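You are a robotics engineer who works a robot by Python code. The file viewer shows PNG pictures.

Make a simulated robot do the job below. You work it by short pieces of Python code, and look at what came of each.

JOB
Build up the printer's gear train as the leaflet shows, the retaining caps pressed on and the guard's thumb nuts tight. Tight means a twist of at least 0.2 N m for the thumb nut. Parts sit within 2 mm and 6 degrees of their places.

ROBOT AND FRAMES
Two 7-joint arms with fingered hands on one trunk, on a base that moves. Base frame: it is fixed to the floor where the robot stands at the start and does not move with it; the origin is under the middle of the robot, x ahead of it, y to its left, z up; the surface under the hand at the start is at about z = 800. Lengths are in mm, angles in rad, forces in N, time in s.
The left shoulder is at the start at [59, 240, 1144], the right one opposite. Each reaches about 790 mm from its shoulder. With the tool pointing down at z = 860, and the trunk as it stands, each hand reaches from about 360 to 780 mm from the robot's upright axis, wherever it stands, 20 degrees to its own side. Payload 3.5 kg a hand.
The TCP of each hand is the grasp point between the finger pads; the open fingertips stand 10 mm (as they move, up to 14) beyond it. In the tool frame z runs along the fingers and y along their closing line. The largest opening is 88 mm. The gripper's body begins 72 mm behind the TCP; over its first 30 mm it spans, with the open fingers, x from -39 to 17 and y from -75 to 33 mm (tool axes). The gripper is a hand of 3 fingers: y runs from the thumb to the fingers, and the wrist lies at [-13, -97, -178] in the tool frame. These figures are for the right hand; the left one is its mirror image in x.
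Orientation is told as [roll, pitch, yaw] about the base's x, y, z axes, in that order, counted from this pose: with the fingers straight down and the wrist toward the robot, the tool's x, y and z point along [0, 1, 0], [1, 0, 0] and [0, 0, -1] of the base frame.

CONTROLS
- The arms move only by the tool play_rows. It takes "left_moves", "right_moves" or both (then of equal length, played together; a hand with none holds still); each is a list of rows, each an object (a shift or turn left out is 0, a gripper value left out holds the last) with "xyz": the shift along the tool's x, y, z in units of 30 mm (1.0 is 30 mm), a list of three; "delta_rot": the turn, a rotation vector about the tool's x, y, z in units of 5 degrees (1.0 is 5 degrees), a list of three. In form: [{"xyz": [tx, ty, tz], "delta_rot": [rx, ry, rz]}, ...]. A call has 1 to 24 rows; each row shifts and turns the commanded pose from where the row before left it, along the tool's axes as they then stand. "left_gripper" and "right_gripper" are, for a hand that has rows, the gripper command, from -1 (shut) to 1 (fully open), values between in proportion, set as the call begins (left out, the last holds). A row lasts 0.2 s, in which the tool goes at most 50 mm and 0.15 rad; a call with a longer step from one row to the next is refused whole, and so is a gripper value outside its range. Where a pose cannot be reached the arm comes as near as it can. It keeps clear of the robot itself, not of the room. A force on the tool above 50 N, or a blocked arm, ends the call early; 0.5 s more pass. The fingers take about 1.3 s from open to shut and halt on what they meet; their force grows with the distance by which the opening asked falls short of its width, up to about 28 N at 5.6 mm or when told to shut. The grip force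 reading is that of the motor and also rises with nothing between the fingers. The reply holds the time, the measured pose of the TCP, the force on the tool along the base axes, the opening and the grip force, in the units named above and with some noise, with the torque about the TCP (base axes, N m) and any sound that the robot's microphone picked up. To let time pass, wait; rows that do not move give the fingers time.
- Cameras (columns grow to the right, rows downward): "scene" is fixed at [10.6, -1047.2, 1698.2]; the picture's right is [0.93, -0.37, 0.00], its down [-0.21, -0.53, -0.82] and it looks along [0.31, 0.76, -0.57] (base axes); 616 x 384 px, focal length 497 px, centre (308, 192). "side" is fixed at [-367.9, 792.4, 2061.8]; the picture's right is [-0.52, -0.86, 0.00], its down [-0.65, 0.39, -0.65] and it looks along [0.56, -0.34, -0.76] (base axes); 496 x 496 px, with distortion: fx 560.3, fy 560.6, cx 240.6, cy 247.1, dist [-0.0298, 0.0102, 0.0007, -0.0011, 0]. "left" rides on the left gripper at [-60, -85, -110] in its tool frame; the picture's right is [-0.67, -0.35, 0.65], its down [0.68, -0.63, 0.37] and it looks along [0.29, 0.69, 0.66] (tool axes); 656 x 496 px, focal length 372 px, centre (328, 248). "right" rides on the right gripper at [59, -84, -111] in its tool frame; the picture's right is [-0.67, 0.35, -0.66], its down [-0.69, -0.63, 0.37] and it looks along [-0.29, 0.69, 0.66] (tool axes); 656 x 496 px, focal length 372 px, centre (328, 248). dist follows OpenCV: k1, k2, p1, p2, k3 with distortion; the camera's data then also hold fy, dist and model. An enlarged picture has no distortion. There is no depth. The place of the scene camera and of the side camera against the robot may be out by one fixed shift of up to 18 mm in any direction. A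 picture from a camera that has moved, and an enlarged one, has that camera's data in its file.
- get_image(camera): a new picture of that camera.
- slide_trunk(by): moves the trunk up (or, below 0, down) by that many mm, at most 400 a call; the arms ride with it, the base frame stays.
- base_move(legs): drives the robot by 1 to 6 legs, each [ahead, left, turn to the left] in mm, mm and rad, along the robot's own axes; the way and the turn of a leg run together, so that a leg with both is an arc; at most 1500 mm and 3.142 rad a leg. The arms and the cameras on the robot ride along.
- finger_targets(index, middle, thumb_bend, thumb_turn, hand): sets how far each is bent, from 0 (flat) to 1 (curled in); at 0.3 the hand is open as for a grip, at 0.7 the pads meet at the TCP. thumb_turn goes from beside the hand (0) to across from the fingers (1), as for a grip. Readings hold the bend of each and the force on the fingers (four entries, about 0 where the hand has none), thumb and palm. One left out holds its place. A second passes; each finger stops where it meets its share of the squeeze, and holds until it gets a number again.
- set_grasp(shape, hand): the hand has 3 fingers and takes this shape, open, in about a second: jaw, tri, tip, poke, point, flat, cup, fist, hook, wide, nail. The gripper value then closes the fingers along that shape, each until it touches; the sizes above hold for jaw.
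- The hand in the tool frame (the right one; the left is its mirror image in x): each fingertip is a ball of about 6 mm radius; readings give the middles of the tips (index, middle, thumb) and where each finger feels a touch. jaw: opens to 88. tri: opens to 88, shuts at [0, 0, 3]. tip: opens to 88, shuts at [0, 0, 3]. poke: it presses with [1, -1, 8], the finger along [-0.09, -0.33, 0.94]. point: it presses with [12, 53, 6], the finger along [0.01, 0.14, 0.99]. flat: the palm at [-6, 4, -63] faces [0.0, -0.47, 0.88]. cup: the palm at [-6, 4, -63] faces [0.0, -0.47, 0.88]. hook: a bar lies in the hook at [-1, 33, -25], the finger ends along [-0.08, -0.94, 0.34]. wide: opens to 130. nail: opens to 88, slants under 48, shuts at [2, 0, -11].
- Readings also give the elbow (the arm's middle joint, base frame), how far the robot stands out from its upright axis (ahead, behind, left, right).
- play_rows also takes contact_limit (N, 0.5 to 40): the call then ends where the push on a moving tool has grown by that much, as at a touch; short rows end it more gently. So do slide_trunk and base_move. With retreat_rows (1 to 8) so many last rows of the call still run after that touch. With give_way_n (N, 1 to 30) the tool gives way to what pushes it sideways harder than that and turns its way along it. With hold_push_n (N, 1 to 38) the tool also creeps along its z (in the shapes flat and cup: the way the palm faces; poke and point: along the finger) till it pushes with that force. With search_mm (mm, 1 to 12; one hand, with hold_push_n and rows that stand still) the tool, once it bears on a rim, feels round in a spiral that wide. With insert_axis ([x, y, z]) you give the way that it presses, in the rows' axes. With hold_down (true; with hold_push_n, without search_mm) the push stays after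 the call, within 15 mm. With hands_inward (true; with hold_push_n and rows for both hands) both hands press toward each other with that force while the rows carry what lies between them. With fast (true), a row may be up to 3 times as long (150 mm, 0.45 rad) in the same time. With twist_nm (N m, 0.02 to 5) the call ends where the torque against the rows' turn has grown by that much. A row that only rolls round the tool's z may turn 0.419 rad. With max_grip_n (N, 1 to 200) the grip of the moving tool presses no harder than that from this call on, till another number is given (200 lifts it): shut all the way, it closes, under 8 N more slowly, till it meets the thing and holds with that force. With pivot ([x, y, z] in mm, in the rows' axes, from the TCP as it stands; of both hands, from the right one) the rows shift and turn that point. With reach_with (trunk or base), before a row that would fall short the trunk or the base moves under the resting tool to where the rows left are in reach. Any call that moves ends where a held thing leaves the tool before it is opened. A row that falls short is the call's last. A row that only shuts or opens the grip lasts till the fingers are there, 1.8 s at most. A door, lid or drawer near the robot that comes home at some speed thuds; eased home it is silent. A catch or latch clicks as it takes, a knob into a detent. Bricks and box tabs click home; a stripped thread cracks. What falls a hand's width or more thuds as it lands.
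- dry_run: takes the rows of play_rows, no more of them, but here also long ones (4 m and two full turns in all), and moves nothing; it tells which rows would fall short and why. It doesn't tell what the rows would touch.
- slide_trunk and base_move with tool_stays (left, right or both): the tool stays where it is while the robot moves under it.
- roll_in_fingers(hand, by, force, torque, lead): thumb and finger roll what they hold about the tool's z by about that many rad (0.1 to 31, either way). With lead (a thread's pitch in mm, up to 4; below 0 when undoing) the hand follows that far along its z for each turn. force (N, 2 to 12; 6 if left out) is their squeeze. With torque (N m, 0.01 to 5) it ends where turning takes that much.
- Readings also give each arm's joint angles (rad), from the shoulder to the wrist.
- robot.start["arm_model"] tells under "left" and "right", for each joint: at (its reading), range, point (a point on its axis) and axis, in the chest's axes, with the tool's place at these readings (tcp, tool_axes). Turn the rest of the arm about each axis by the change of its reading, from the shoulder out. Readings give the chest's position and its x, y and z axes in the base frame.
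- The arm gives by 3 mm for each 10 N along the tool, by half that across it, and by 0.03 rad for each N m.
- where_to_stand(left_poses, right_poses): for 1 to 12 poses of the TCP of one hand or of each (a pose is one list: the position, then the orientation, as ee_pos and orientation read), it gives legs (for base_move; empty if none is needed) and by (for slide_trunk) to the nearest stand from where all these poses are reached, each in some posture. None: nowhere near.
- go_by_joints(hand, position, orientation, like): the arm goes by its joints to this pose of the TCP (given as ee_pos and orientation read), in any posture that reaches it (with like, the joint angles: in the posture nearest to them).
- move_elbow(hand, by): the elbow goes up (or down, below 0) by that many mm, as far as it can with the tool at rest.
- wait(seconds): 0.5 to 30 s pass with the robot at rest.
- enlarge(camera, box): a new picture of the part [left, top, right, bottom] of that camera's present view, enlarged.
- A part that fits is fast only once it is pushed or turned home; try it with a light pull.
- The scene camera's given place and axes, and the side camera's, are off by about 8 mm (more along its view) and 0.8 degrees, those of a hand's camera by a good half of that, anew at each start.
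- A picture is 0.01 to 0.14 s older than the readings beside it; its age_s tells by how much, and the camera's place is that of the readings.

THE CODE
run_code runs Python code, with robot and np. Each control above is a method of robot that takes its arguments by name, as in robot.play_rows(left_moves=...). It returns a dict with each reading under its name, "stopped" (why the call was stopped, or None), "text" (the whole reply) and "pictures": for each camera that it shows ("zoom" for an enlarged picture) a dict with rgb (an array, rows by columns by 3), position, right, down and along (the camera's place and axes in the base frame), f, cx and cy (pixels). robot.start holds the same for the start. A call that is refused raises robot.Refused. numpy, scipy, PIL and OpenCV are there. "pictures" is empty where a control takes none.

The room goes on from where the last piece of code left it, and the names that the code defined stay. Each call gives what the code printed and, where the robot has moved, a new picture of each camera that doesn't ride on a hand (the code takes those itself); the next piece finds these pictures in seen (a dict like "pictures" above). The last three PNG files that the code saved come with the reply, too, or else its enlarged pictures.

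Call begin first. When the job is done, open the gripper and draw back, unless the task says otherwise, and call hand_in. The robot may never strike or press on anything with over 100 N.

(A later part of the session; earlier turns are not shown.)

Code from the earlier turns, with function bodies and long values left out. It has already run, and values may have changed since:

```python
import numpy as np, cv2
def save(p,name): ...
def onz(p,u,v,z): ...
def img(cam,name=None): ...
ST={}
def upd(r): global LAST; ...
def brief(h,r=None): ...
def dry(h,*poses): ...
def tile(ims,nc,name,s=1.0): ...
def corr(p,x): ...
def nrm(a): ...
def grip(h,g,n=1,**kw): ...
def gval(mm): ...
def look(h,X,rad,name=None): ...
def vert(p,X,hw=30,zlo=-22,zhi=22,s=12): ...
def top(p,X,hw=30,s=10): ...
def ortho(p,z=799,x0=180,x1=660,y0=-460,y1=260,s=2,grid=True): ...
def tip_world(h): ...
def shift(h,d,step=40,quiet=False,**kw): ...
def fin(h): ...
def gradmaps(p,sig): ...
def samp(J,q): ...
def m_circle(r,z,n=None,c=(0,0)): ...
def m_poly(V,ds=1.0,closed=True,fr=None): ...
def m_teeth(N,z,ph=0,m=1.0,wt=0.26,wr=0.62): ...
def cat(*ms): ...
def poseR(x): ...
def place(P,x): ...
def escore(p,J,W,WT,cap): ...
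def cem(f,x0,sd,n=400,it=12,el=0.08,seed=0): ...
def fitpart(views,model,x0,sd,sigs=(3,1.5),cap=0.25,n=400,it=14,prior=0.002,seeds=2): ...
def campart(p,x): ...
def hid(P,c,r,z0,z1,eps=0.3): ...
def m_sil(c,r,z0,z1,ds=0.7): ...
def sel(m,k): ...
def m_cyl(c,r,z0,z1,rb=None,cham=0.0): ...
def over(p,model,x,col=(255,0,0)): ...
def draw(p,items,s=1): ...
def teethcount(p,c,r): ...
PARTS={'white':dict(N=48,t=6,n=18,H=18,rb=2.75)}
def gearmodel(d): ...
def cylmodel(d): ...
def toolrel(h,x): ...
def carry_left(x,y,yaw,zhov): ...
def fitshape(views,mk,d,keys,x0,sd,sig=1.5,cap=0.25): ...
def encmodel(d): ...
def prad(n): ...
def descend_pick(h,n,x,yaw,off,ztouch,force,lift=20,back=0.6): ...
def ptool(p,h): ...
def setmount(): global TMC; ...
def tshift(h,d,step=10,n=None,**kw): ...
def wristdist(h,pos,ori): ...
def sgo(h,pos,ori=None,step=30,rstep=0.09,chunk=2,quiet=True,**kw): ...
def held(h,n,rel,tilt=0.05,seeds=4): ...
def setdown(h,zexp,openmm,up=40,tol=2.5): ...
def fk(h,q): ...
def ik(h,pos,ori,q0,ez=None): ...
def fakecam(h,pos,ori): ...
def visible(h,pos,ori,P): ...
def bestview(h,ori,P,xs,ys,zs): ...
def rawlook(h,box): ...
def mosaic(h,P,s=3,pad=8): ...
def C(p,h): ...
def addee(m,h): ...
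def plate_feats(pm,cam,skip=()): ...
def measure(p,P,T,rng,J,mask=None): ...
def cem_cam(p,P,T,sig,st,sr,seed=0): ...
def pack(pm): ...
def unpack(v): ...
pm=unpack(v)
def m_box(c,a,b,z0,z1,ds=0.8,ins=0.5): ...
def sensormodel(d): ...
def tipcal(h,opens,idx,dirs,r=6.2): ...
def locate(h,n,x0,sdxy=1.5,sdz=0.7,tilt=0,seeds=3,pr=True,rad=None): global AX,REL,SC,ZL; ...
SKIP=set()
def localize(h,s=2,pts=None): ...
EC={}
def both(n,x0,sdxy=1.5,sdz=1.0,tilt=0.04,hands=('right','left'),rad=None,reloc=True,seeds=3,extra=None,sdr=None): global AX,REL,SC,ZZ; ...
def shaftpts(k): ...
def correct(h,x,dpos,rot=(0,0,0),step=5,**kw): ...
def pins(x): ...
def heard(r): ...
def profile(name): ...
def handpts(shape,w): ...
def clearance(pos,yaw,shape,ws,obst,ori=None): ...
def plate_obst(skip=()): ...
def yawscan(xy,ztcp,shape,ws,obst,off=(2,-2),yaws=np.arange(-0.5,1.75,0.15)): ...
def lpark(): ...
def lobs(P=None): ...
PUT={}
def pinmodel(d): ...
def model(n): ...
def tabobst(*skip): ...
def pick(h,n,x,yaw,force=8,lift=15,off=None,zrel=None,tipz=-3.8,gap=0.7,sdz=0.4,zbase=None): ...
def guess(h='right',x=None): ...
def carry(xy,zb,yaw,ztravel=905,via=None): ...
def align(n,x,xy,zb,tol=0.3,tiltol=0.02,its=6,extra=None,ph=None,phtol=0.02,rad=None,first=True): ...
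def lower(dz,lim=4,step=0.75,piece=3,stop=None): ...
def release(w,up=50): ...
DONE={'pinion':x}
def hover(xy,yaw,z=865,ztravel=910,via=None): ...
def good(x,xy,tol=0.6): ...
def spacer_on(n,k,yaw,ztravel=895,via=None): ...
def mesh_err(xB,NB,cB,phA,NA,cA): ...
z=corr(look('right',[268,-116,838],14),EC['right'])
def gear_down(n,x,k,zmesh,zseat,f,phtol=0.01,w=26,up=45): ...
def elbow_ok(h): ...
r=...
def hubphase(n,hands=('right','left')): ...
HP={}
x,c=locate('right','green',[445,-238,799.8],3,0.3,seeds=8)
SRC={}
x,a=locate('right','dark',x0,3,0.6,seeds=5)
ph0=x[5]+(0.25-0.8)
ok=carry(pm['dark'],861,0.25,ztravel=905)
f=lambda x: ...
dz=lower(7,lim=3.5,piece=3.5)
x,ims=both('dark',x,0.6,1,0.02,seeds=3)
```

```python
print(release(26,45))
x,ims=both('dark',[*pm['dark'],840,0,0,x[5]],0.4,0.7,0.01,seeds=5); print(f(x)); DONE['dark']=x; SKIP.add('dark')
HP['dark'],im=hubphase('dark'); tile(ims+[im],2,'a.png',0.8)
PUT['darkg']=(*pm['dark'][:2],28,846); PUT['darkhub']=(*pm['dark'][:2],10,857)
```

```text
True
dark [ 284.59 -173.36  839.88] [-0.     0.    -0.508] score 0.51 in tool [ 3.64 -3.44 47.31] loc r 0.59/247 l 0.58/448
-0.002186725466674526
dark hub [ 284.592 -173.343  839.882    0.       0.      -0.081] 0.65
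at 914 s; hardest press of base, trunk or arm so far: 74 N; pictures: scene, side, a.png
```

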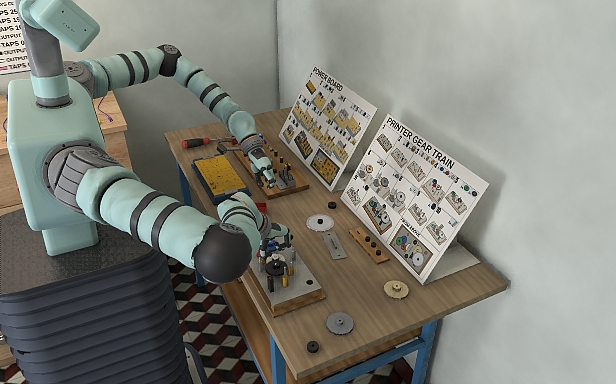

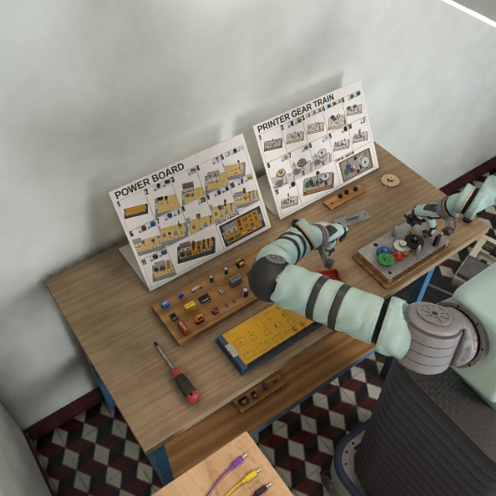

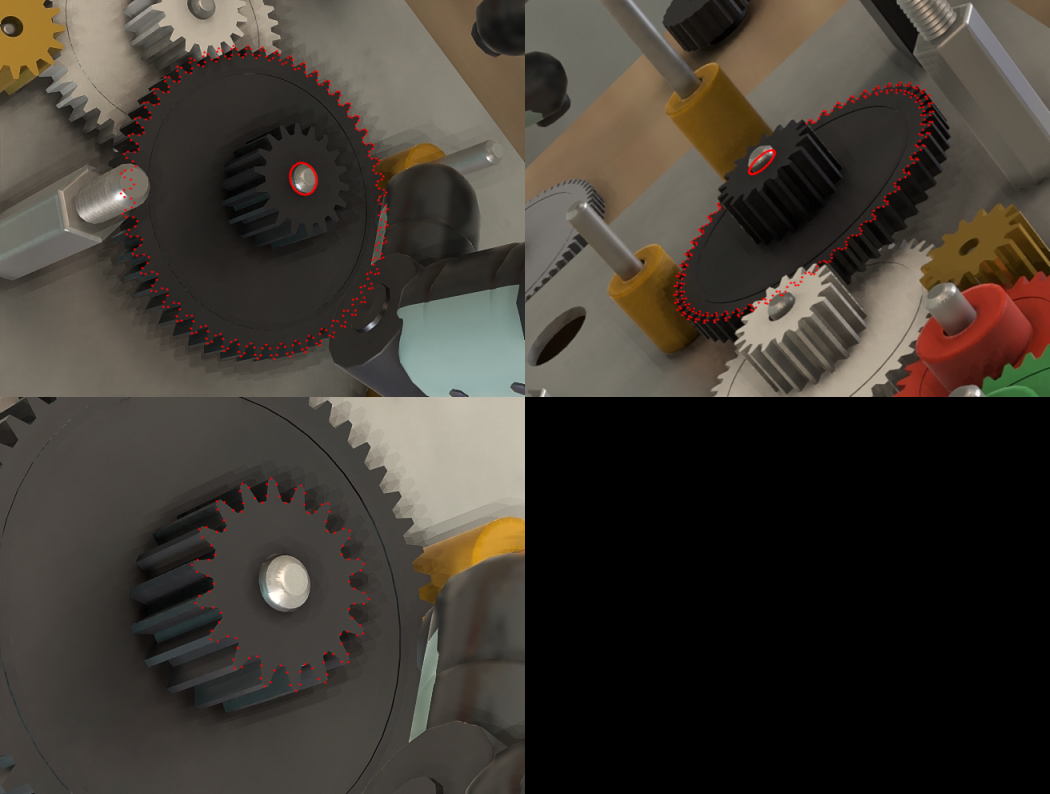

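```python
yawscan(pm['cream'][:2],852.7,'nail',(12,30),plate_obst(('cream','spcream')))
yawscan(pm['grey'][:2],860.5,'nail',(10,26),plate_obst(('grey','spL')))
for yaw in (0.0,0.4,0.8,1.2):
    print(yaw,dry('right',([400,-250,920],[0,0,0.5]),([550,-320,900],[0,0,yaw]),([550,-320,803],[0,0,yaw])))
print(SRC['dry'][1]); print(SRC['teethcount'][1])
```

```text
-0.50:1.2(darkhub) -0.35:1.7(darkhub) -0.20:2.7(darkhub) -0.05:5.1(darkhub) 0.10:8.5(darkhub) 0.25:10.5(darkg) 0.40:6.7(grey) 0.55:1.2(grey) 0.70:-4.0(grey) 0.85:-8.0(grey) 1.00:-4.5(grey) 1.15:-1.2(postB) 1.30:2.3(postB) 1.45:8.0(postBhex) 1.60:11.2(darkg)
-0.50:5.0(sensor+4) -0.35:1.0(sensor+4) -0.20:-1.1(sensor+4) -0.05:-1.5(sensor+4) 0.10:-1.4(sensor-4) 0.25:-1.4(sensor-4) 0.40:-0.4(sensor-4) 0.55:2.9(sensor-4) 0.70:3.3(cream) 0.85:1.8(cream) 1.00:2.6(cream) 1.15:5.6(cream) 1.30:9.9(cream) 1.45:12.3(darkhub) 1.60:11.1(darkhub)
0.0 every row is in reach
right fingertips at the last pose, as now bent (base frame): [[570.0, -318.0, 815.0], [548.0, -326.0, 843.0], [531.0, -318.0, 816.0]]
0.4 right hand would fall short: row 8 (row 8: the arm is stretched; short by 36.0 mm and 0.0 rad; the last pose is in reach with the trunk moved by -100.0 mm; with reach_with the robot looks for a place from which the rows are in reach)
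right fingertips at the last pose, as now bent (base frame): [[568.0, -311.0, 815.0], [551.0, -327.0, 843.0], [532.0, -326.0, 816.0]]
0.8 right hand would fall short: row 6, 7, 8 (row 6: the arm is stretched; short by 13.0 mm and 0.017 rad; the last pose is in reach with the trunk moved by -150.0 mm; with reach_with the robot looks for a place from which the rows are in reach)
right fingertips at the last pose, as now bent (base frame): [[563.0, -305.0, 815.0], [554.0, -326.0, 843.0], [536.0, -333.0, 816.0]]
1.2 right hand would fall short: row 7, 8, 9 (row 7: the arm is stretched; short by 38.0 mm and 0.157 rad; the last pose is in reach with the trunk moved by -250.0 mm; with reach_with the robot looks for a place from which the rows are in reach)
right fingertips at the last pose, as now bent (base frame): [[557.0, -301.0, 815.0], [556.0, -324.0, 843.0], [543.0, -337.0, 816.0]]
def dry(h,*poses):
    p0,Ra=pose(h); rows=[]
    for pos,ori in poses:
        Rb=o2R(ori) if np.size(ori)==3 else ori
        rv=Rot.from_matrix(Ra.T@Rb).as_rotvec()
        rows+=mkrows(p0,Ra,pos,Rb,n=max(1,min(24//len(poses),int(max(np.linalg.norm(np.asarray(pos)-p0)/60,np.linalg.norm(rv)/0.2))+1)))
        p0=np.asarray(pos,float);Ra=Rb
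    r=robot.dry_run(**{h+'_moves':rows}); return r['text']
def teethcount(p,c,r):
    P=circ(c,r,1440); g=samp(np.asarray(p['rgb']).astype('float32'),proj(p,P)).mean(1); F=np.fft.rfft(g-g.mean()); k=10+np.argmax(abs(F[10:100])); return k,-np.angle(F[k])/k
at 914 s; hardest press of base, trunk or arm so far: 74 N; pictures: scene, side
```

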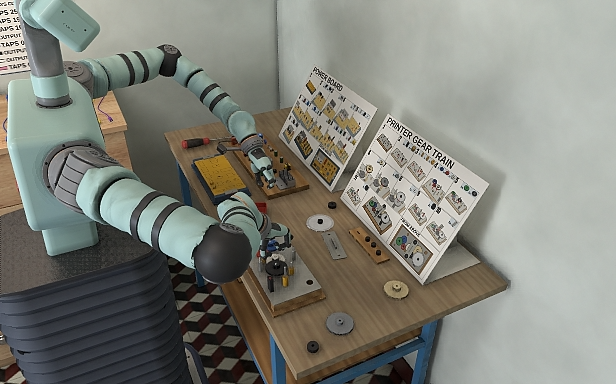

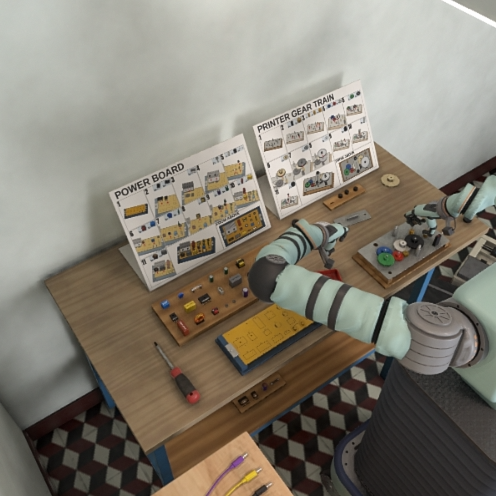

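```python
grip('right',gval(30),2)
ok=hover([535,-325],-0.2,z=900,ztravel=915,via=[(400,-250,0.1)]); print(ok,brief('right'),ST['right_joint angles'],ST['right_elbow'])
p=img('right'); print(type(p)); 
import inspect
print(SRC['img'][1]); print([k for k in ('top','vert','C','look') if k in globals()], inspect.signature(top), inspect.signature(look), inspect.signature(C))
save(p,'a.png') if False else None
from PIL import Image
Image.fromarray(np.asarray(p['rgb']).astype('uint8')).save('a.png')
```

```text
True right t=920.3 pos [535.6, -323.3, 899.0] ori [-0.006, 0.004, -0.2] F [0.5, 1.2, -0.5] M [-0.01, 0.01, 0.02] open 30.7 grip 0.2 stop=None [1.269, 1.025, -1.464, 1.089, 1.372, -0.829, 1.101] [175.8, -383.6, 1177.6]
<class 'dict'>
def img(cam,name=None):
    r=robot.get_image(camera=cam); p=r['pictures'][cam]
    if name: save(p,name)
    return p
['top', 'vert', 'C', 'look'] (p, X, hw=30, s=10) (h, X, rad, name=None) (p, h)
at 920 s; hardest press of base, trunk or arm so far: 74 N; pictures: scene, side, a.png
```

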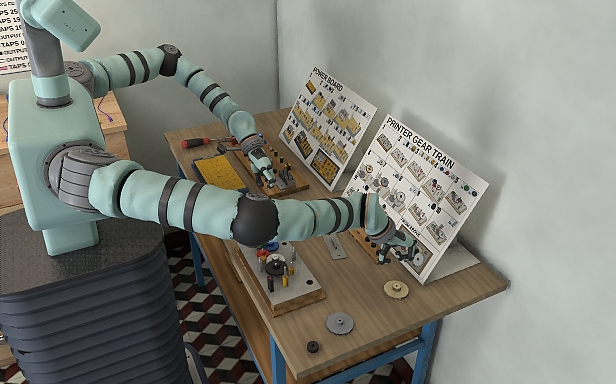

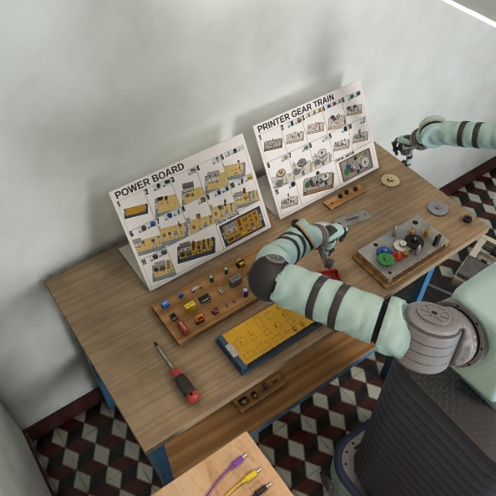

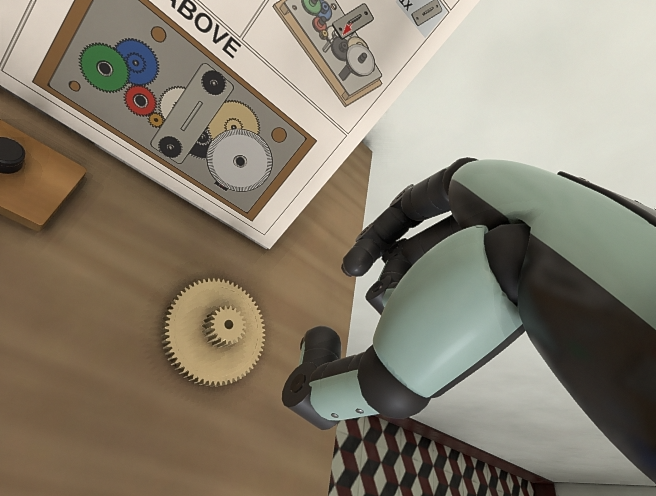

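```python
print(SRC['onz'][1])
c=onz(p,(229,325),817); print('bore',c,'leaflet corner',onz(p,(270,249),800),onz(p,(0,88),800))
z=look('right',np.r_[c[:2],806],40)
for r in (29.5,30,30.5,31): print(r,teethcount(z,np.r_[c[:2],806],r))
print(teethcount(z,np.r_[c[:2],817],9))
PARTS['cream']=dict(N=60,t=6,n=18,H=17,rb=2.75)
x,a=locate('right','cream',[c[0],c[1],800,0,0,teethcount(z,np.r_[c[:2],806],30)[1]],2,0.8,seeds=5)
r=robot.enlarge(camera='right',box=[30,0,330,226]); 
tile([a,r['pictures']['zoom']['rgb']],2,'a.png',1)
```

```text
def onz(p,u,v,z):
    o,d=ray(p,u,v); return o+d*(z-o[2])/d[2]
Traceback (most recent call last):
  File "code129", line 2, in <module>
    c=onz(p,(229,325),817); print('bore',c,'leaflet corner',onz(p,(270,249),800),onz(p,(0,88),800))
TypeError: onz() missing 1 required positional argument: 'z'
at 920 s; hardest press of base, trunk or arm so far: 74 N; pictures: none, as the robot has not moved
```

```python
c=onz(p,229,325,817); print('bore',c,'leaflet corner',onz(p,270,249,800),onz(p,0,88,800))
z=look('right',np.r_[c[:2],806],40)
for r in (29.5,30,30.5,31): print(r,teethcount(z,np.r_[c[:2],806],r))
print(teethcount(z,np.r_[c[:2],817],9))
PARTS['cream']=dict(N=60,t=6,n=18,H=17,rb=2.75)
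x,a=locate('right','cream',[c[0],c[1],800,0,0,0],2,0.8,seeds=6)
r=robot.enlarge(camera='right',box=[30,0,330,226]); 
print(type(a))
tile([a,np.asarray(r['pictures']['zoom']['rgb'])],2,'a.png',1)
```

```text
bore [ 550.1593415 -320.7227495  817.       ] leaflet corner [ 624.06129187 -333.15208369  800.        ] [ 610.10728124 -161.68727388  800.        ]
29.5 (np.int64(61), np.float64(-0.023066948671809962))
30 (np.int64(61), np.float64(-0.023318499815268595))
30.5 (np.int64(61), np.float64(-0.023461197243362177))
31 (np.int64(61), np.float64(-0.02348982701536085))
(np.int64(17), np.float64(-0.1185905372395235))
cream [ 546.91 -319.53  799.48] [0.    0.    0.036] score 0.94 in tool [ 7.65 11.27 98.97] [-0.004 -0.004]
<class 'numpy.ndarray'>
at 920 s; hardest press of base, trunk or arm so far: 74 N; pictures: a.png
```

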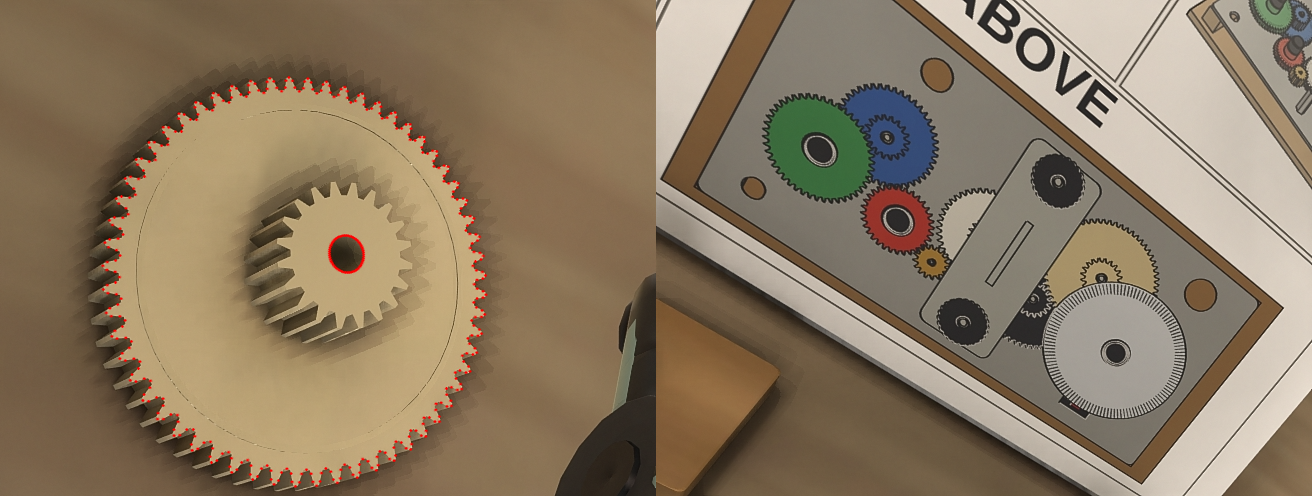

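```python
x[2]=799.8
print(dry('right',([547,-319.5,803],[0,0,-0.15])))
x,ims=pick('right','cream',x,-0.15,force=8,off=(2.0,-2.2),zrel=3.7)
tile(ims,2,'a.png',0.8); print(brief('right'),ST['right_joint angles'])
```

```text
every row is in reach
right fingertips at the last pose, as now bent (base frame): [[567.0, -321.0, 814.0], [542.0, -325.0, 842.0], [524.0, -314.0, 815.0]]
cream [ 546.88 -318.48  800.26] [0.    0.    0.037] score 0.72 in tool [ 2.14 -0.19 19.25] [0.004 0.002]
before grip [ 1.94 -2.74  3.56] score 0.55 [ 547.89 -319.62  800.69    0.      0.      0.04]
F [-0.4, -0.8, 1.2] open 13.0 tips [[2.8, 10.7, -10.3], [-7.5, -2.5, -48.5], [2.2, -15.0, -11.3]] f [7.2, 0.0, 0.0, 0.0, 7.1, 0.0] touch [[1.1, 8.2, -6.9], None, [2.7, -11.0, -10.4]]
cream [ 546.51 -317.58  814.96] [0.037 0.037 0.023] score 0.53 in tool [ 3.3  -2.87  4.04] [-0.03   0.045]
tips [[2.8, 10.7, -10.3], [-7.5, -2.5, -48.5], [2.2, -14.6, -11.6]] f [6.8, 0.0, 0.0, 0.0, 6.6, 0.0] touch [[1.3, 8.2, -8.1], None, [2.8, -10.2, -9.8]]
right t=929.1 pos [549.3, -320.4, 817.9] ori [0.0, -0.002, -0.153] F [-0.6, 0.8, 0.1] M [0.0, 0.03, 0.01] open 12.7 grip 7.6 stop=None [1.145, 0.796, -1.408, 0.719, 1.41, -0.628, 0.794]
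at 929 s; hardest press of base, trunk or arm so far: 74 N; pictures: scene, side, a.png
```

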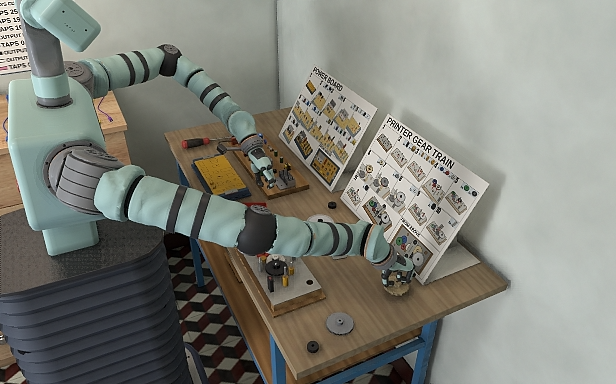

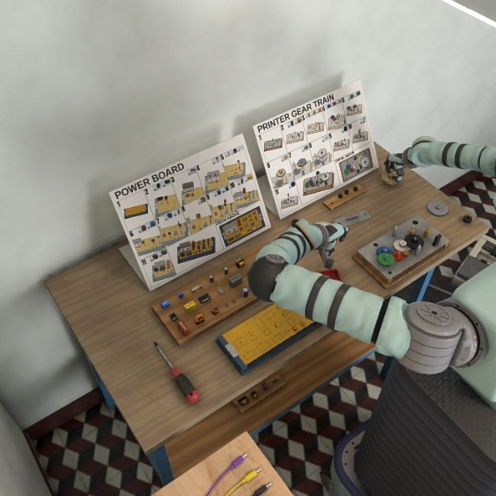

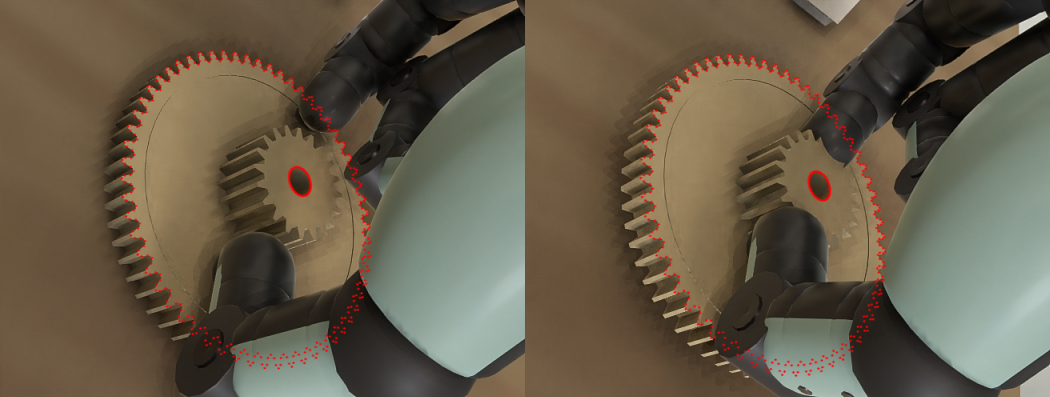

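```python
for i in range(2):
    upd(robot.wait(seconds=2)); x,a=locate('right','cream',x,0.8,0.6,0.03,seeds=3); print(fin('right'))
```

```text
cream [ 546.56 -317.52  815.11] [0.039 0.038 0.023] score 0.54 in tool [ 3.35 -2.95  3.94] [-0.03   0.046]
tips [[2.8, 10.7, -10.3], [-7.5, -2.5, -48.5], [2.2, -14.6, -11.6]] f [6.8, 0.1, 0.1, 0.1, 6.6, 0.0] touch [[1.0, 7.9, -7.7], None, [2.6, -10.7, -9.5]]
cream [ 546.51 -318.05  815.15] [0.036 0.035 0.036] score 0.54 in tool [ 2.93 -2.92  3.91] [-0.028  0.043]
tips [[1.8, 11.9, -9.9], [-7.5, -2.5, -48.5], [2.2, -14.6, -11.6]] f [8.0, 0.0, 0.0, 0.0, 7.8, 0.0] touch [[0.6, 7.6, -8.0], None, [3.7, -10.9, -10.3]]
at 933 s; hardest press of base, trunk or arm so far: 74 N; pictures: scene, side, 2387_zoom.png, 2390_zoom.png
```

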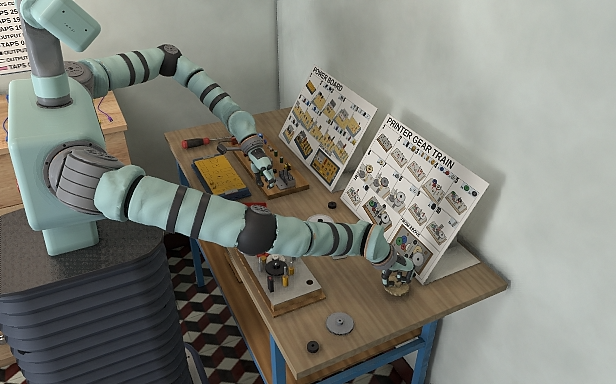

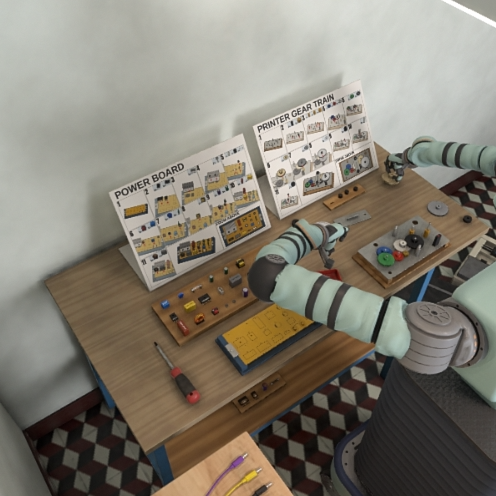

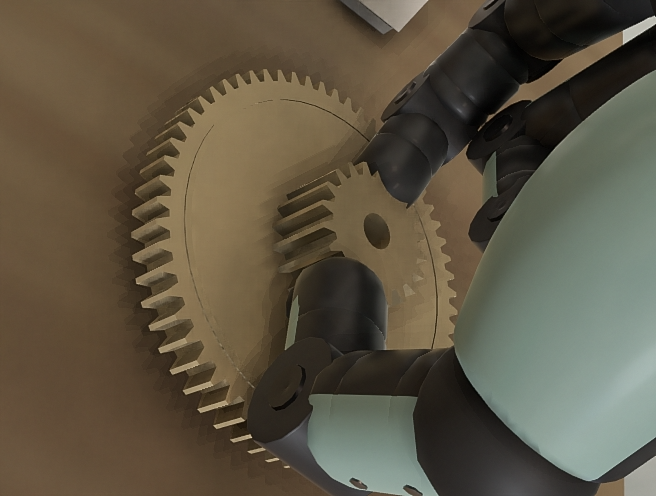

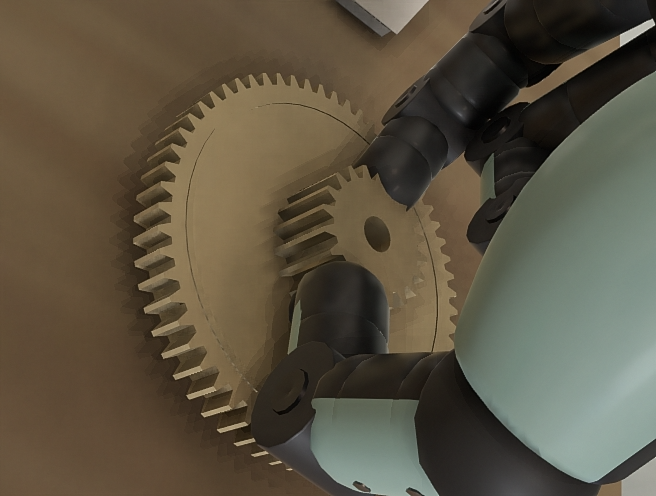

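```python
ph0=x[5]+(0.2+0.15)
print(sgo('right',[545,-319,840],None,chunk=5,step=15), sgo('right',[435,-260,840],[0,0,0.1],chunk=4,step=25), fin('right'))
ok=carry(pm['cream'],870,0.2,ztravel=900); print(ok,brief('right'))
f=lambda x: mesh_err(x,60,pm['cream'],HP['dark'],18,pm['dark'])
if ok:
    x=guess(); x[5]=ph0
    x,ims=align('cream',x,pm['cream'],868,extra=shaftpts('cream'),ph=f); tile(ims,2,'a.png',0.9); print(f(x),fin('right'),brief('right'))
```

```text
True True tips [[2.6, 11.0, -10.8], [-7.5, -2.5, -48.5], [2.1, -15.5, -11.1]] f [7.8, 0.1, 0.0, 0.0, 7.6, 0.1] touch [[1.3, 8.4, -7.9], None, [3.1, -10.9, -9.5]]
tips [[3.1, 11.3, -10.7], [-7.5, -2.5, -48.5], [2.2, -14.5, -11.4]] f [6.6, 0.0, 0.1, 0.1, 6.6, 0.1] touch [[1.3, 6.7, -8.5], None, [3.1, -11.2, -10.3]]
True right t=941.6 pos [321.5, -195.5, 872.3] ori [-0.001, -0.003, 0.205] F [-0.2, 0.4, -0.3] M [-0.03, -0.01, 0.0] open 13.3 grip 8.2 stop=None
cream [ 318.07 -194.07  869.04] [0.051 0.024 0.345] score 0.42 in tool [ 4.15 -3.62  3.27] loc r 0.68/153 l 0.58/448
cream [ 317.77 -193.13  868.31] [0.031 0.049 0.294] score 0.39 in tool [ 5.07 -3.56  3.14] loc r 0.69/147 l 0.57/448
cream [ 317.32 -193.22  868.39] [-0.003  0.004  0.313] score 0.41 in tool [ 5.16 -3.71  3.03] loc r 0.65/148 l 0.57/448
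cream [ 317.32 -193.15  868.1 ] [-0.003  0.004  0.312] score 0.42 in tool [ 5.16 -3.74  3.01] loc r 0.65/148 l 0.56/448
cream [ 317.33 -193.17  868.16] [-0.003  0.004  0.312] score 0.43 in tool [ 5.16 -3.71  3.01] loc r 0.65/148 l 0.57/448
cream [ 317.29 -193.18  868.18] [-0.003  0.004  0.311] score 0.42 in tool [ 5.19 -3.79  2.99] loc r 0.64/148 l 0.56/448
cream [ 318.75 -192.8   867.73] [-0.006  0.007  0.312] score 0.43 in tool [ 5.13 -3.76  2.9 ] loc r 0.66/144 l 0.56/448
left over [ 0.94  0.52 -0.27] [-0.006  0.007]
0.009158797766845354 tips [[2.9, 11.0, -9.4], [-7.5, -2.5, -48.5], [2.7, -15.2, -12.0]] f [6.7, 0.0, 0.1, 0.1, 7.2, 0.0] touch [[1.9, 7.6, -9.5], None, [3.2, -9.8, -10.6]] right t=944.9 pos [322.3, -195.7, 871.7] ori [-0.095, -0.053, 0.205] F [-1.2, 0.1, 1.0] M [0.01, 0.03, -0.05] open 13.1 grip 7.4 stop=None
at 945 s; hardest press of base, trunk or arm so far: 74 N; pictures: scene, side, a.png
```

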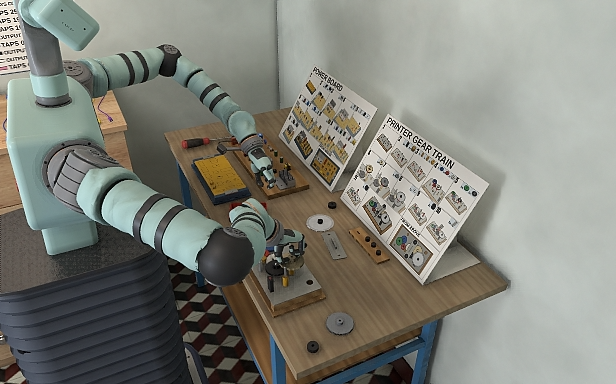

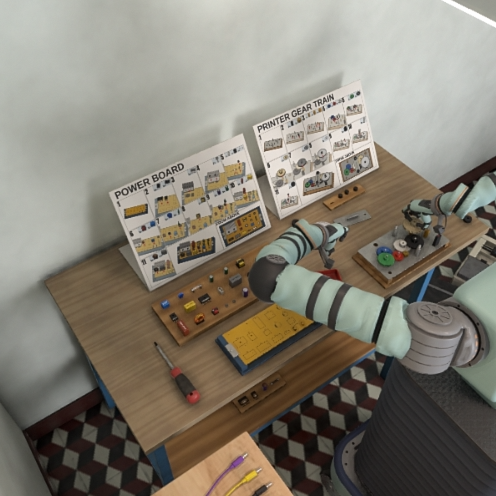

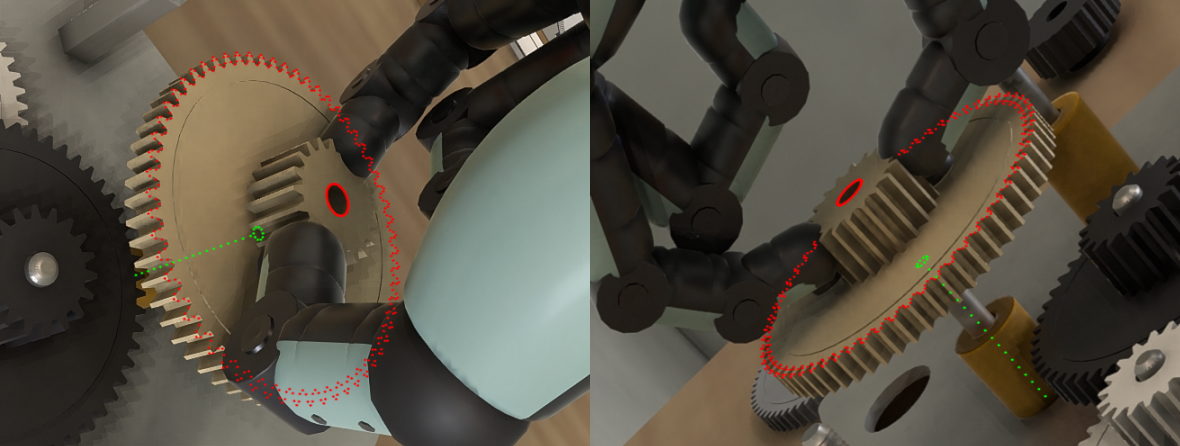

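```python
x,ims=align('cream',x,pm['cream'],867.8,extra=shaftpts('cream'),ph=f,first=False,tol=0.4,its=5)
if good(x,pm['cream'],0.65):
    x2,ims=gear_down('cream',x,'cream',857,849,f,w=28)
if ims: tile(ims,2,'a.png',0.8)
print(brief('right'))
```

```text
cream [ 318.04 -192.45  867.83] [-0.004  0.006  0.312] score 0.42 in tool [ 5.11 -3.6   3.11] loc r 0.64/147 l 0.55/448
cream [ 317.91 -192.46  867.89] [-0.003  0.005  0.312] score 0.42 in tool [ 5.17 -3.69  3.03] loc r 0.64/147 l 0.55/448
cream [ 317.63 -193.34  868.28] [-0.003  0.005  0.311] score 0.42 in tool [ 5.18 -3.76  2.99] loc r 0.64/148 l 0.56/448
left over [-0.18 -0.03  0.48] [-0.003  0.005]
  cmd 5.0 z 867.4 F [-0.7, 0.0, 0.3] [] 
  cmd 4.5 z 862.3 F [-1.0, 0.8, -0.2] [] 
cream [ 318.11 -193.15  858.12] [0.042 0.009 0.311] score 0.38 in tool [ 5.21 -3.59  2.97] loc r 0.62/145 l 0.50/448
mesh error 0.0103
cream [ 318.15 -193.19  858.57] [0.035 0.    0.325] score 0.40 in tool [ 5.19 -3.66  2.96] loc r 0.65/144 l 0.50/448
mesh error -0.0042
  cmd 4.0 z 858.4 F [-0.5, 0.5, -0.1] [] 
  cmd 8.0 z 854.6 F [-0.9, 1.1, 0.7] [] 
  cmd 12.0 z 852.5 F [-0.8, 0.3, -0.4] [] STOP
tips [[1.8, 11.1, -10.8], [-7.5, -2.5, -48.5], [2.0, -14.2, -12.0]] f [7.3, 0.1, 0.0, 0.1, 7.7, 0.0] touch [[2.1, 7.9, -8.5], None, [2.5, -10.1, -10.6]]
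cream [ 318.28 -193.31  848.95] [-0.    -0.001  0.357] score 0.57 in tool [ 9.9  -7.12 47.55] loc r 0.70/154 l 0.49/448
mesh error -0.0358
right t=958.7 pos [323.2, -197.1, 897.3] ori [-0.1, -0.058, 0.222] F [0.0, 0.4, 0.0] M [0.02, -0.01, -0.03] open 27.9 grip 0.0 stop=None
at 959 s; hardest press of base, trunk or arm so far: 74 N; pictures: scene, side, a.png
```

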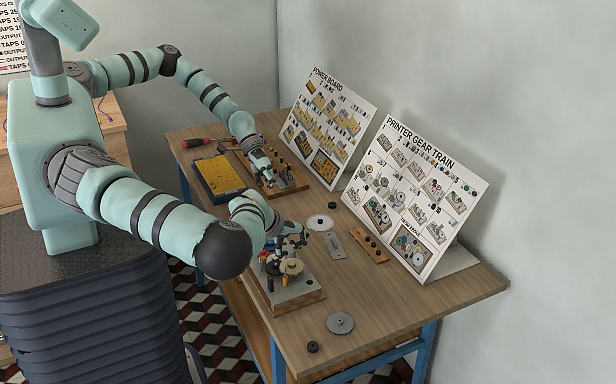

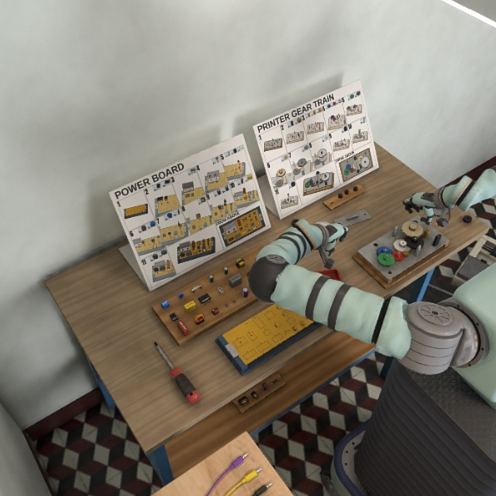

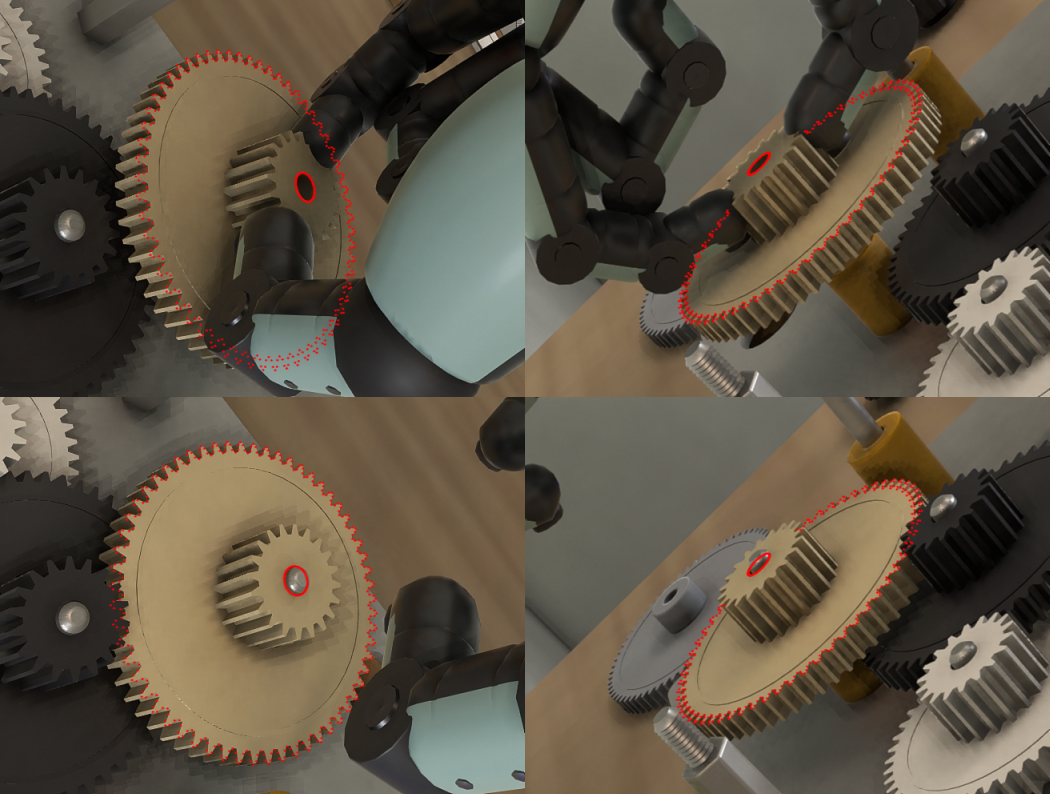

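```python
HP['cream'],im1=hubphase('cream')
hp,im2=hubphase('dark'); print(hp,HP['dark'],mesh_err(DONE['cream'],60,pm['cream'],hp,18,pm['dark']))
d=np.array(pm['cream'][:2])-pm['dark'][:2]; d/=np.linalg.norm(d)
z=look('right',np.r_[np.array(pm['dark'][:2])+9*d,855],10)
tile([im1,im2,np.asarray(z['rgb'])],3,'a.png',0.7)
PUT['creamg']=(*pm['cream'][:2],31,855); PUT['creamhub']=(*pm['cream'][:2],10,866)
```

```text
cream hub [ 318.844 -193.724  849.087    0.       0.      -0.017] 0.11
dark hub [ 284.977 -173.403  839.904    0.       0.      -0.081] 0.47
-0.08138251665837337 -0.08111419690239588 -0.03566978706575597
at 959 s; hardest press of base, trunk or arm so far: 74 N; pictures: a.png
```

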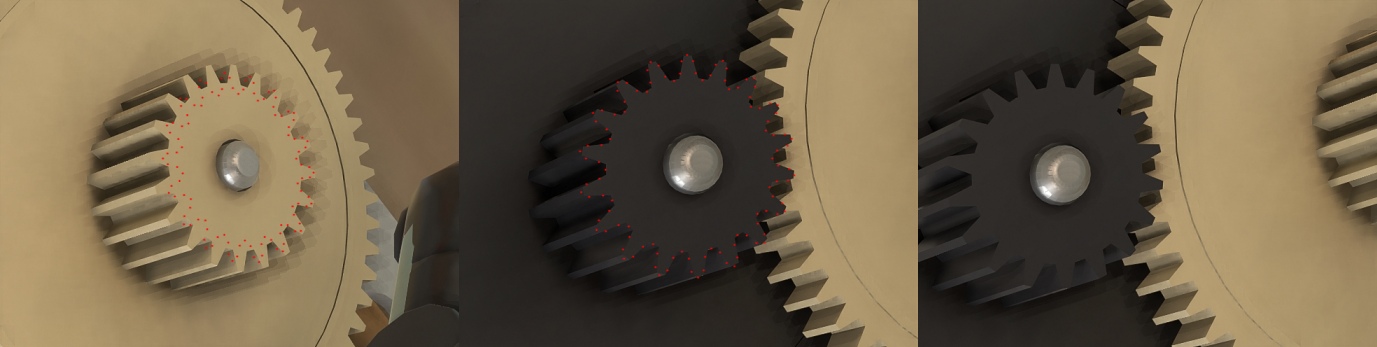

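```python
c=DONE['cream']; vs=[corr(look(h,c[:3]+[0,0,15],16),EC[h]) for h in ('right','left')]
for n in (19,20,21,22):
    x,s=fitpart(vs,lambda p,x:m_teeth(n,17),np.r_[c[:3],0,0,0],[.2,.2,.2,0,0,0.12],seeds=5,sigs=(3,1.2),it=8); print(n,x.round(3),round(s,2))
    if n==20: HP['cream']=x[5]; im1=over(vs[0],lambda p,x:m_teeth(20,17),x)
PUT['creamhub']=(*pm['cream'][:2],11,866); PARTS['cream']['n']=20
print(np.linalg.norm(np.array(pm['cream'][:2])-pm['grey'][:2]))
yawscan(pm['grey'][:2],860.5,'nail',(10,26),plate_obst(('grey','spL')),yaws=np.arange(-1.4,1.75,0.15))
for yaw in (-0.8,-0.5,0,1.4): print(yaw,dry('right',([370,-365,910],[0,0,yaw]),([370,-365,802],[0,0,yaw]),([370,-365,910],[0,0,yaw]),([290,-225,910],[0,0,yaw]),([290,-225,860],[0,0,yaw])).split('\n')[0])
tile([im1],1,'a.png',1)
```

```text
19 [ 318.539 -192.767  848.837    0.       0.       0.144] 0.27
20 [ 318.374 -193.335  848.967    0.       0.      -0.096] 0.46
21 [ 318.007 -193.884  848.989    0.       0.      -0.041] 0.24
22 [ 318.241 -193.441  849.283    0.       0.       0.077] 0.12
41.97736465304289
-1.40:9.5(creamg) -1.25:10.1(creamg) -1.10:11.1(creamg) -0.95:12.0(creamg) -0.80:12.8(creamg) -0.65:9.4(sensor+4) -0.50:5.0(sensor+4) -0.35:1.0(sensor+4) -0.20:-1.1(sensor+4) -0.05:-1.5(sensor+4) 0.10:-1.4(sensor-4) 0.25:-1.4(sensor-4) 0.40:-0.4(sensor-4) 0.55:1.0(creamhub) 0.70:-0.0(creamhub) 0.85:-0.4(creamhub) 1.00:-0.2(creamhub) 1.15:0.5(creamhub) 1.30:2.9(creamhub) 1.45:6.9(creamhub) 1.60:9.1(creamg)
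-0.8 every row is in reach
-0.5 every row is in reach
0 every row is in reach
1.4 every row is in reach
at 959 s; hardest press of base, trunk or arm so far: 74 N; pictures: scene, side, a.png
```

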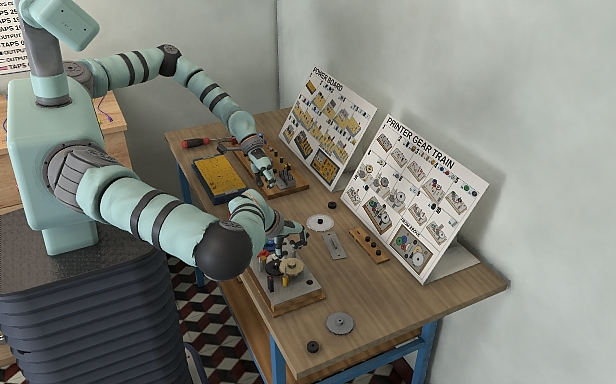

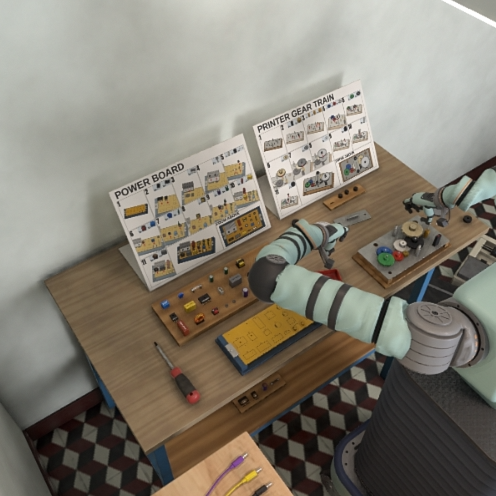

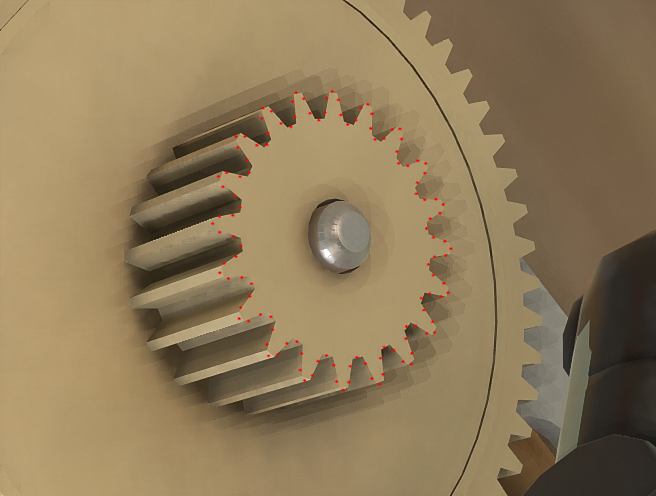

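```python
grip('right',gval(26),2)
print(dry('right',([370,-365,915],[0,0,1.1]),([370,-365,802],[0,0,1.1]),([370,-365,915],[0,0,1.1]),([290,-225,915],[0,0,1.55]),([290,-225,860],[0,0,1.55])).split('\n')[0])
ok=hover([370,-365],1.1,z=860,ztravel=915); print(ok,brief('right'),ST['right_joint angles'],ST['right_elbow'])
p=img('right'); Image.fromarray(np.asarray(p['rgb']).astype('uint8')).save('a.png')
```

```text
every row is in reach
True right t=966.1 pos [370.1, -365.7, 858.9] ori [0.004, -0.003, 1.094] F [-1.1, 0.1, 0.5] M [0.01, 0.01, 0.02] open 26.0 grip 0.1 stop=None [0.852, 1.347, -1.201, 1.285, 2.602, -0.946, -1.115] [76.9, -469.3, 1170.4]
at 966 s; hardest press of base, trunk or arm so far: 74 N; pictures: scene, side, a.png
```

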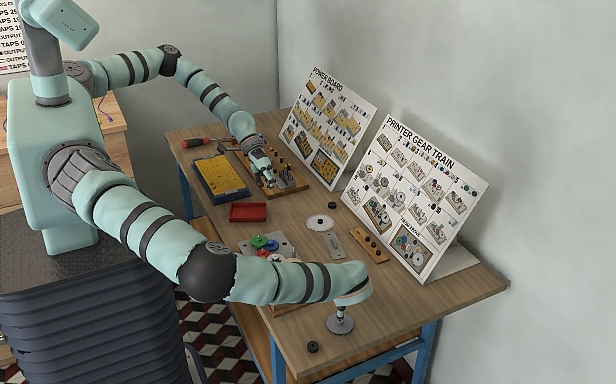

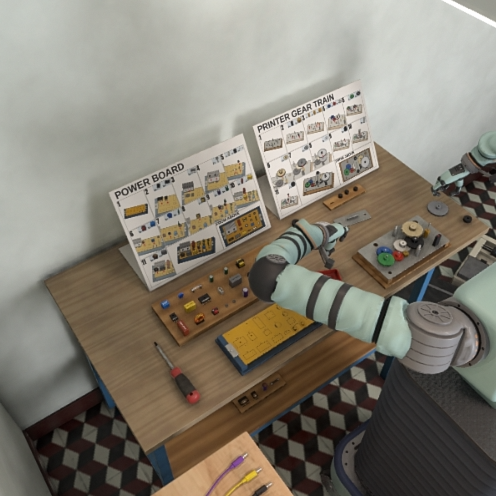

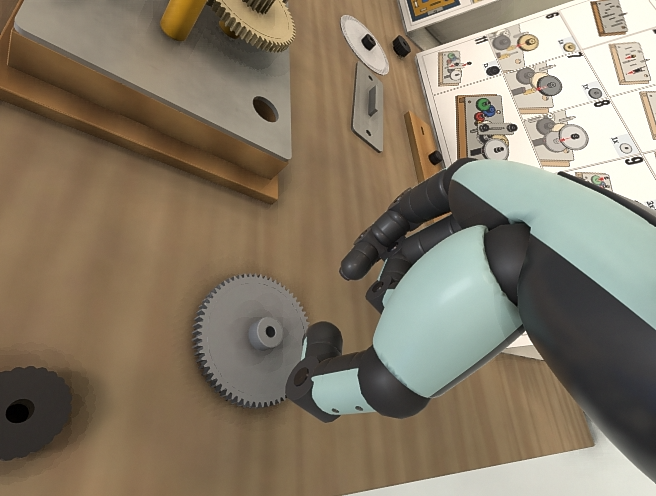

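```python
print([j['range'] for j in robot.start['arm_model']['right']['joints']] if 'joints' in robot.start['arm_model']['right'] else robot.start['arm_model']['right'])
c=onz(p,270.5,331.5,814); print(c)
for N in (64,66):
    PARTS['grey']=dict(N=N,t=6,rh=7.5,H=14,rb=2.75)
    x,a=locate('right','grey',[c[0],c[1],800,0,0,0],2,0.8,seeds=6)
    if N==64: xg,ag=x,a
PARTS['grey']['N']=64
print('nut',onz(p,20,412,812))
tile([ag],1,'a.png',1)
```

```text
{'at': [1.92859, 1.04964, -1.33169, 2.18917, -2.40349, 1.79559, -2.10539], 'range': [[-1.15192, 2.96706], [-0.40143, 2.56563], [-2.56563, 2.56563], [0.03491, 2.51327], [-2.86234, 2.86234], [-2.86234, 2.86234], [-3.00197, 3.00197]], 'point': [[36.9, -174.1, 0.7], [55.5, -233.6, 26.4], [117.3, -285.6, 66.8], [277.1, -383.4, 167.7], [305.8, -292.2, 175.1], [313.7, -98.5, 160.3], [352.7, -98.4, 121.6]], 'axis': [[-0.0006, -0.9556, 0.2946], [0.3526, -0.2759, -0.8942], [0.6845, -0.5755, 0.4475], [-0.4938, 0.0857, 0.8654], [0.0403, 0.9963, -0.0757], [-0.1697, 0.442, -0.8808], [0.7101, 0.0011, -0.7041]], 'slides': [False, False, False, False, False, False, False], 'tcp': [435.0, -85.6, -1.7], 'tool_axes': [[-0.0006, 1.0, 0.001], [0.9897, 0.0005, 0.1434], [0.1434, 0.0011, -0.9897]]}
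[ 374.04546789 -360.72155076  814.        ]
grey [ 371.51 -364.67  800.07] [0.    0.    0.016] score 0.66 in tool [-1.62  2.13 58.18] [0.005 0.003]
grey [ 373.46 -363.34  797.29] [0.    0.    0.047] score 0.27 in tool [-2.75  4.2  60.97] [0.005 0.003]
nut [ 287.55586857 -402.45298518  812.        ]
at 966 s; hardest press of base, trunk or arm so far: 74 N; pictures: a.png
```

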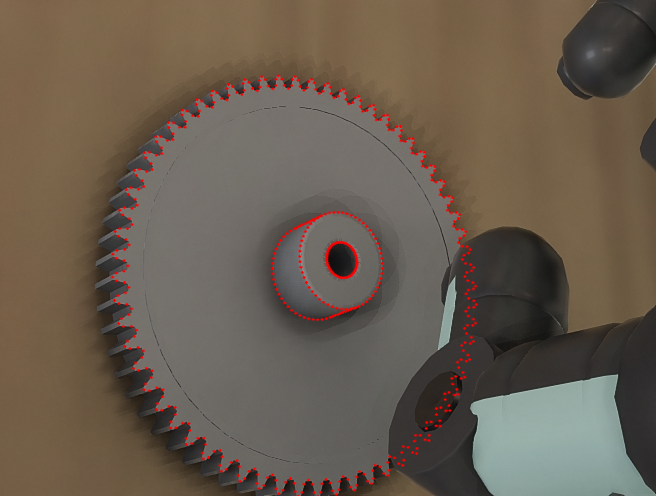

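```python
x=xg.copy(); x[2]=799.9
x,ims=pick('right','grey',x,0.9,force=8,off=(2.2,-2.2),zrel=2.5)
tile(ims,2,'a.png',0.8); print(brief('right'),ST['right_joint angles'])
if x is not None:
    upd(robot.wait(seconds=2)); x,a=locate('right','grey',x,0.8,0.6,0.03,seeds=3); print(fin('right'))
```

```text
grey [ 372.29 -362.58  800.74] [0.    0.    0.015] score 0.50 in tool [ 2.68 -2.15 14.68] [ 0.001 -0.001]
before grip [ 2.53 -2.37  2.66] score 0.41 [ 370.68 -364.42  800.25    0.      0.      0.01]
F [-0.3, -0.5, -0.4] open 9.0 tips [[2.7, 9.3, -10.2], [-7.8, -1.6, -48.4], [1.8, -14.3, -12.6]] f [6.5, 0.0, 0.0, 0.0, 6.4, 0.0] touch [[1.6, 5.6, -7.9], None, [2.6, -8.8, -11.0]]
grey [ 370.1  -365.61  815.62] [-0.018  0.049  0.049] score 0.35 in tool [ 3.76 -3.38  2.51] [-0.027  0.042]
tips [[2.7, 9.3, -10.2], [-7.8, -1.6, -48.4], [2.3, -13.2, -12.4]] f [6.5, 0.0, 0.0, 0.1, 6.4, 0.0] touch [[1.7, 5.6, -8.5], None, [2.7, -8.8, -10.7]]
right t=972.6 pos [373.7, -363.4, 817.6] ori [-0.001, 0.003, 0.904] F [-0.1, -0.1, -0.5] M [0.0, -0.01, -0.01] open 9.0 grip 8.1 stop=None [0.798, 1.295, -1.22, 1.276, 2.489, -0.723, -1.031]
grey [ 370.19 -365.85  815.58] [-0.017  0.048  0.048] score 0.36 in tool [ 3.77 -3.43  2.46] [-0.028  0.042]
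tips [[2.7, 9.3, -10.2], [-7.8, -1.6, -48.4], [2.3, -13.2, -12.4]] f [6.5, 0.0, 0.0, 0.0, 6.4, 0.0] touch [[1.7, 4.9, -8.9], None, [3.0, -8.6, -10.7]]
at 975 s; hardest press of base, trunk or arm so far: 74 N; pictures: scene, side, a.png
```

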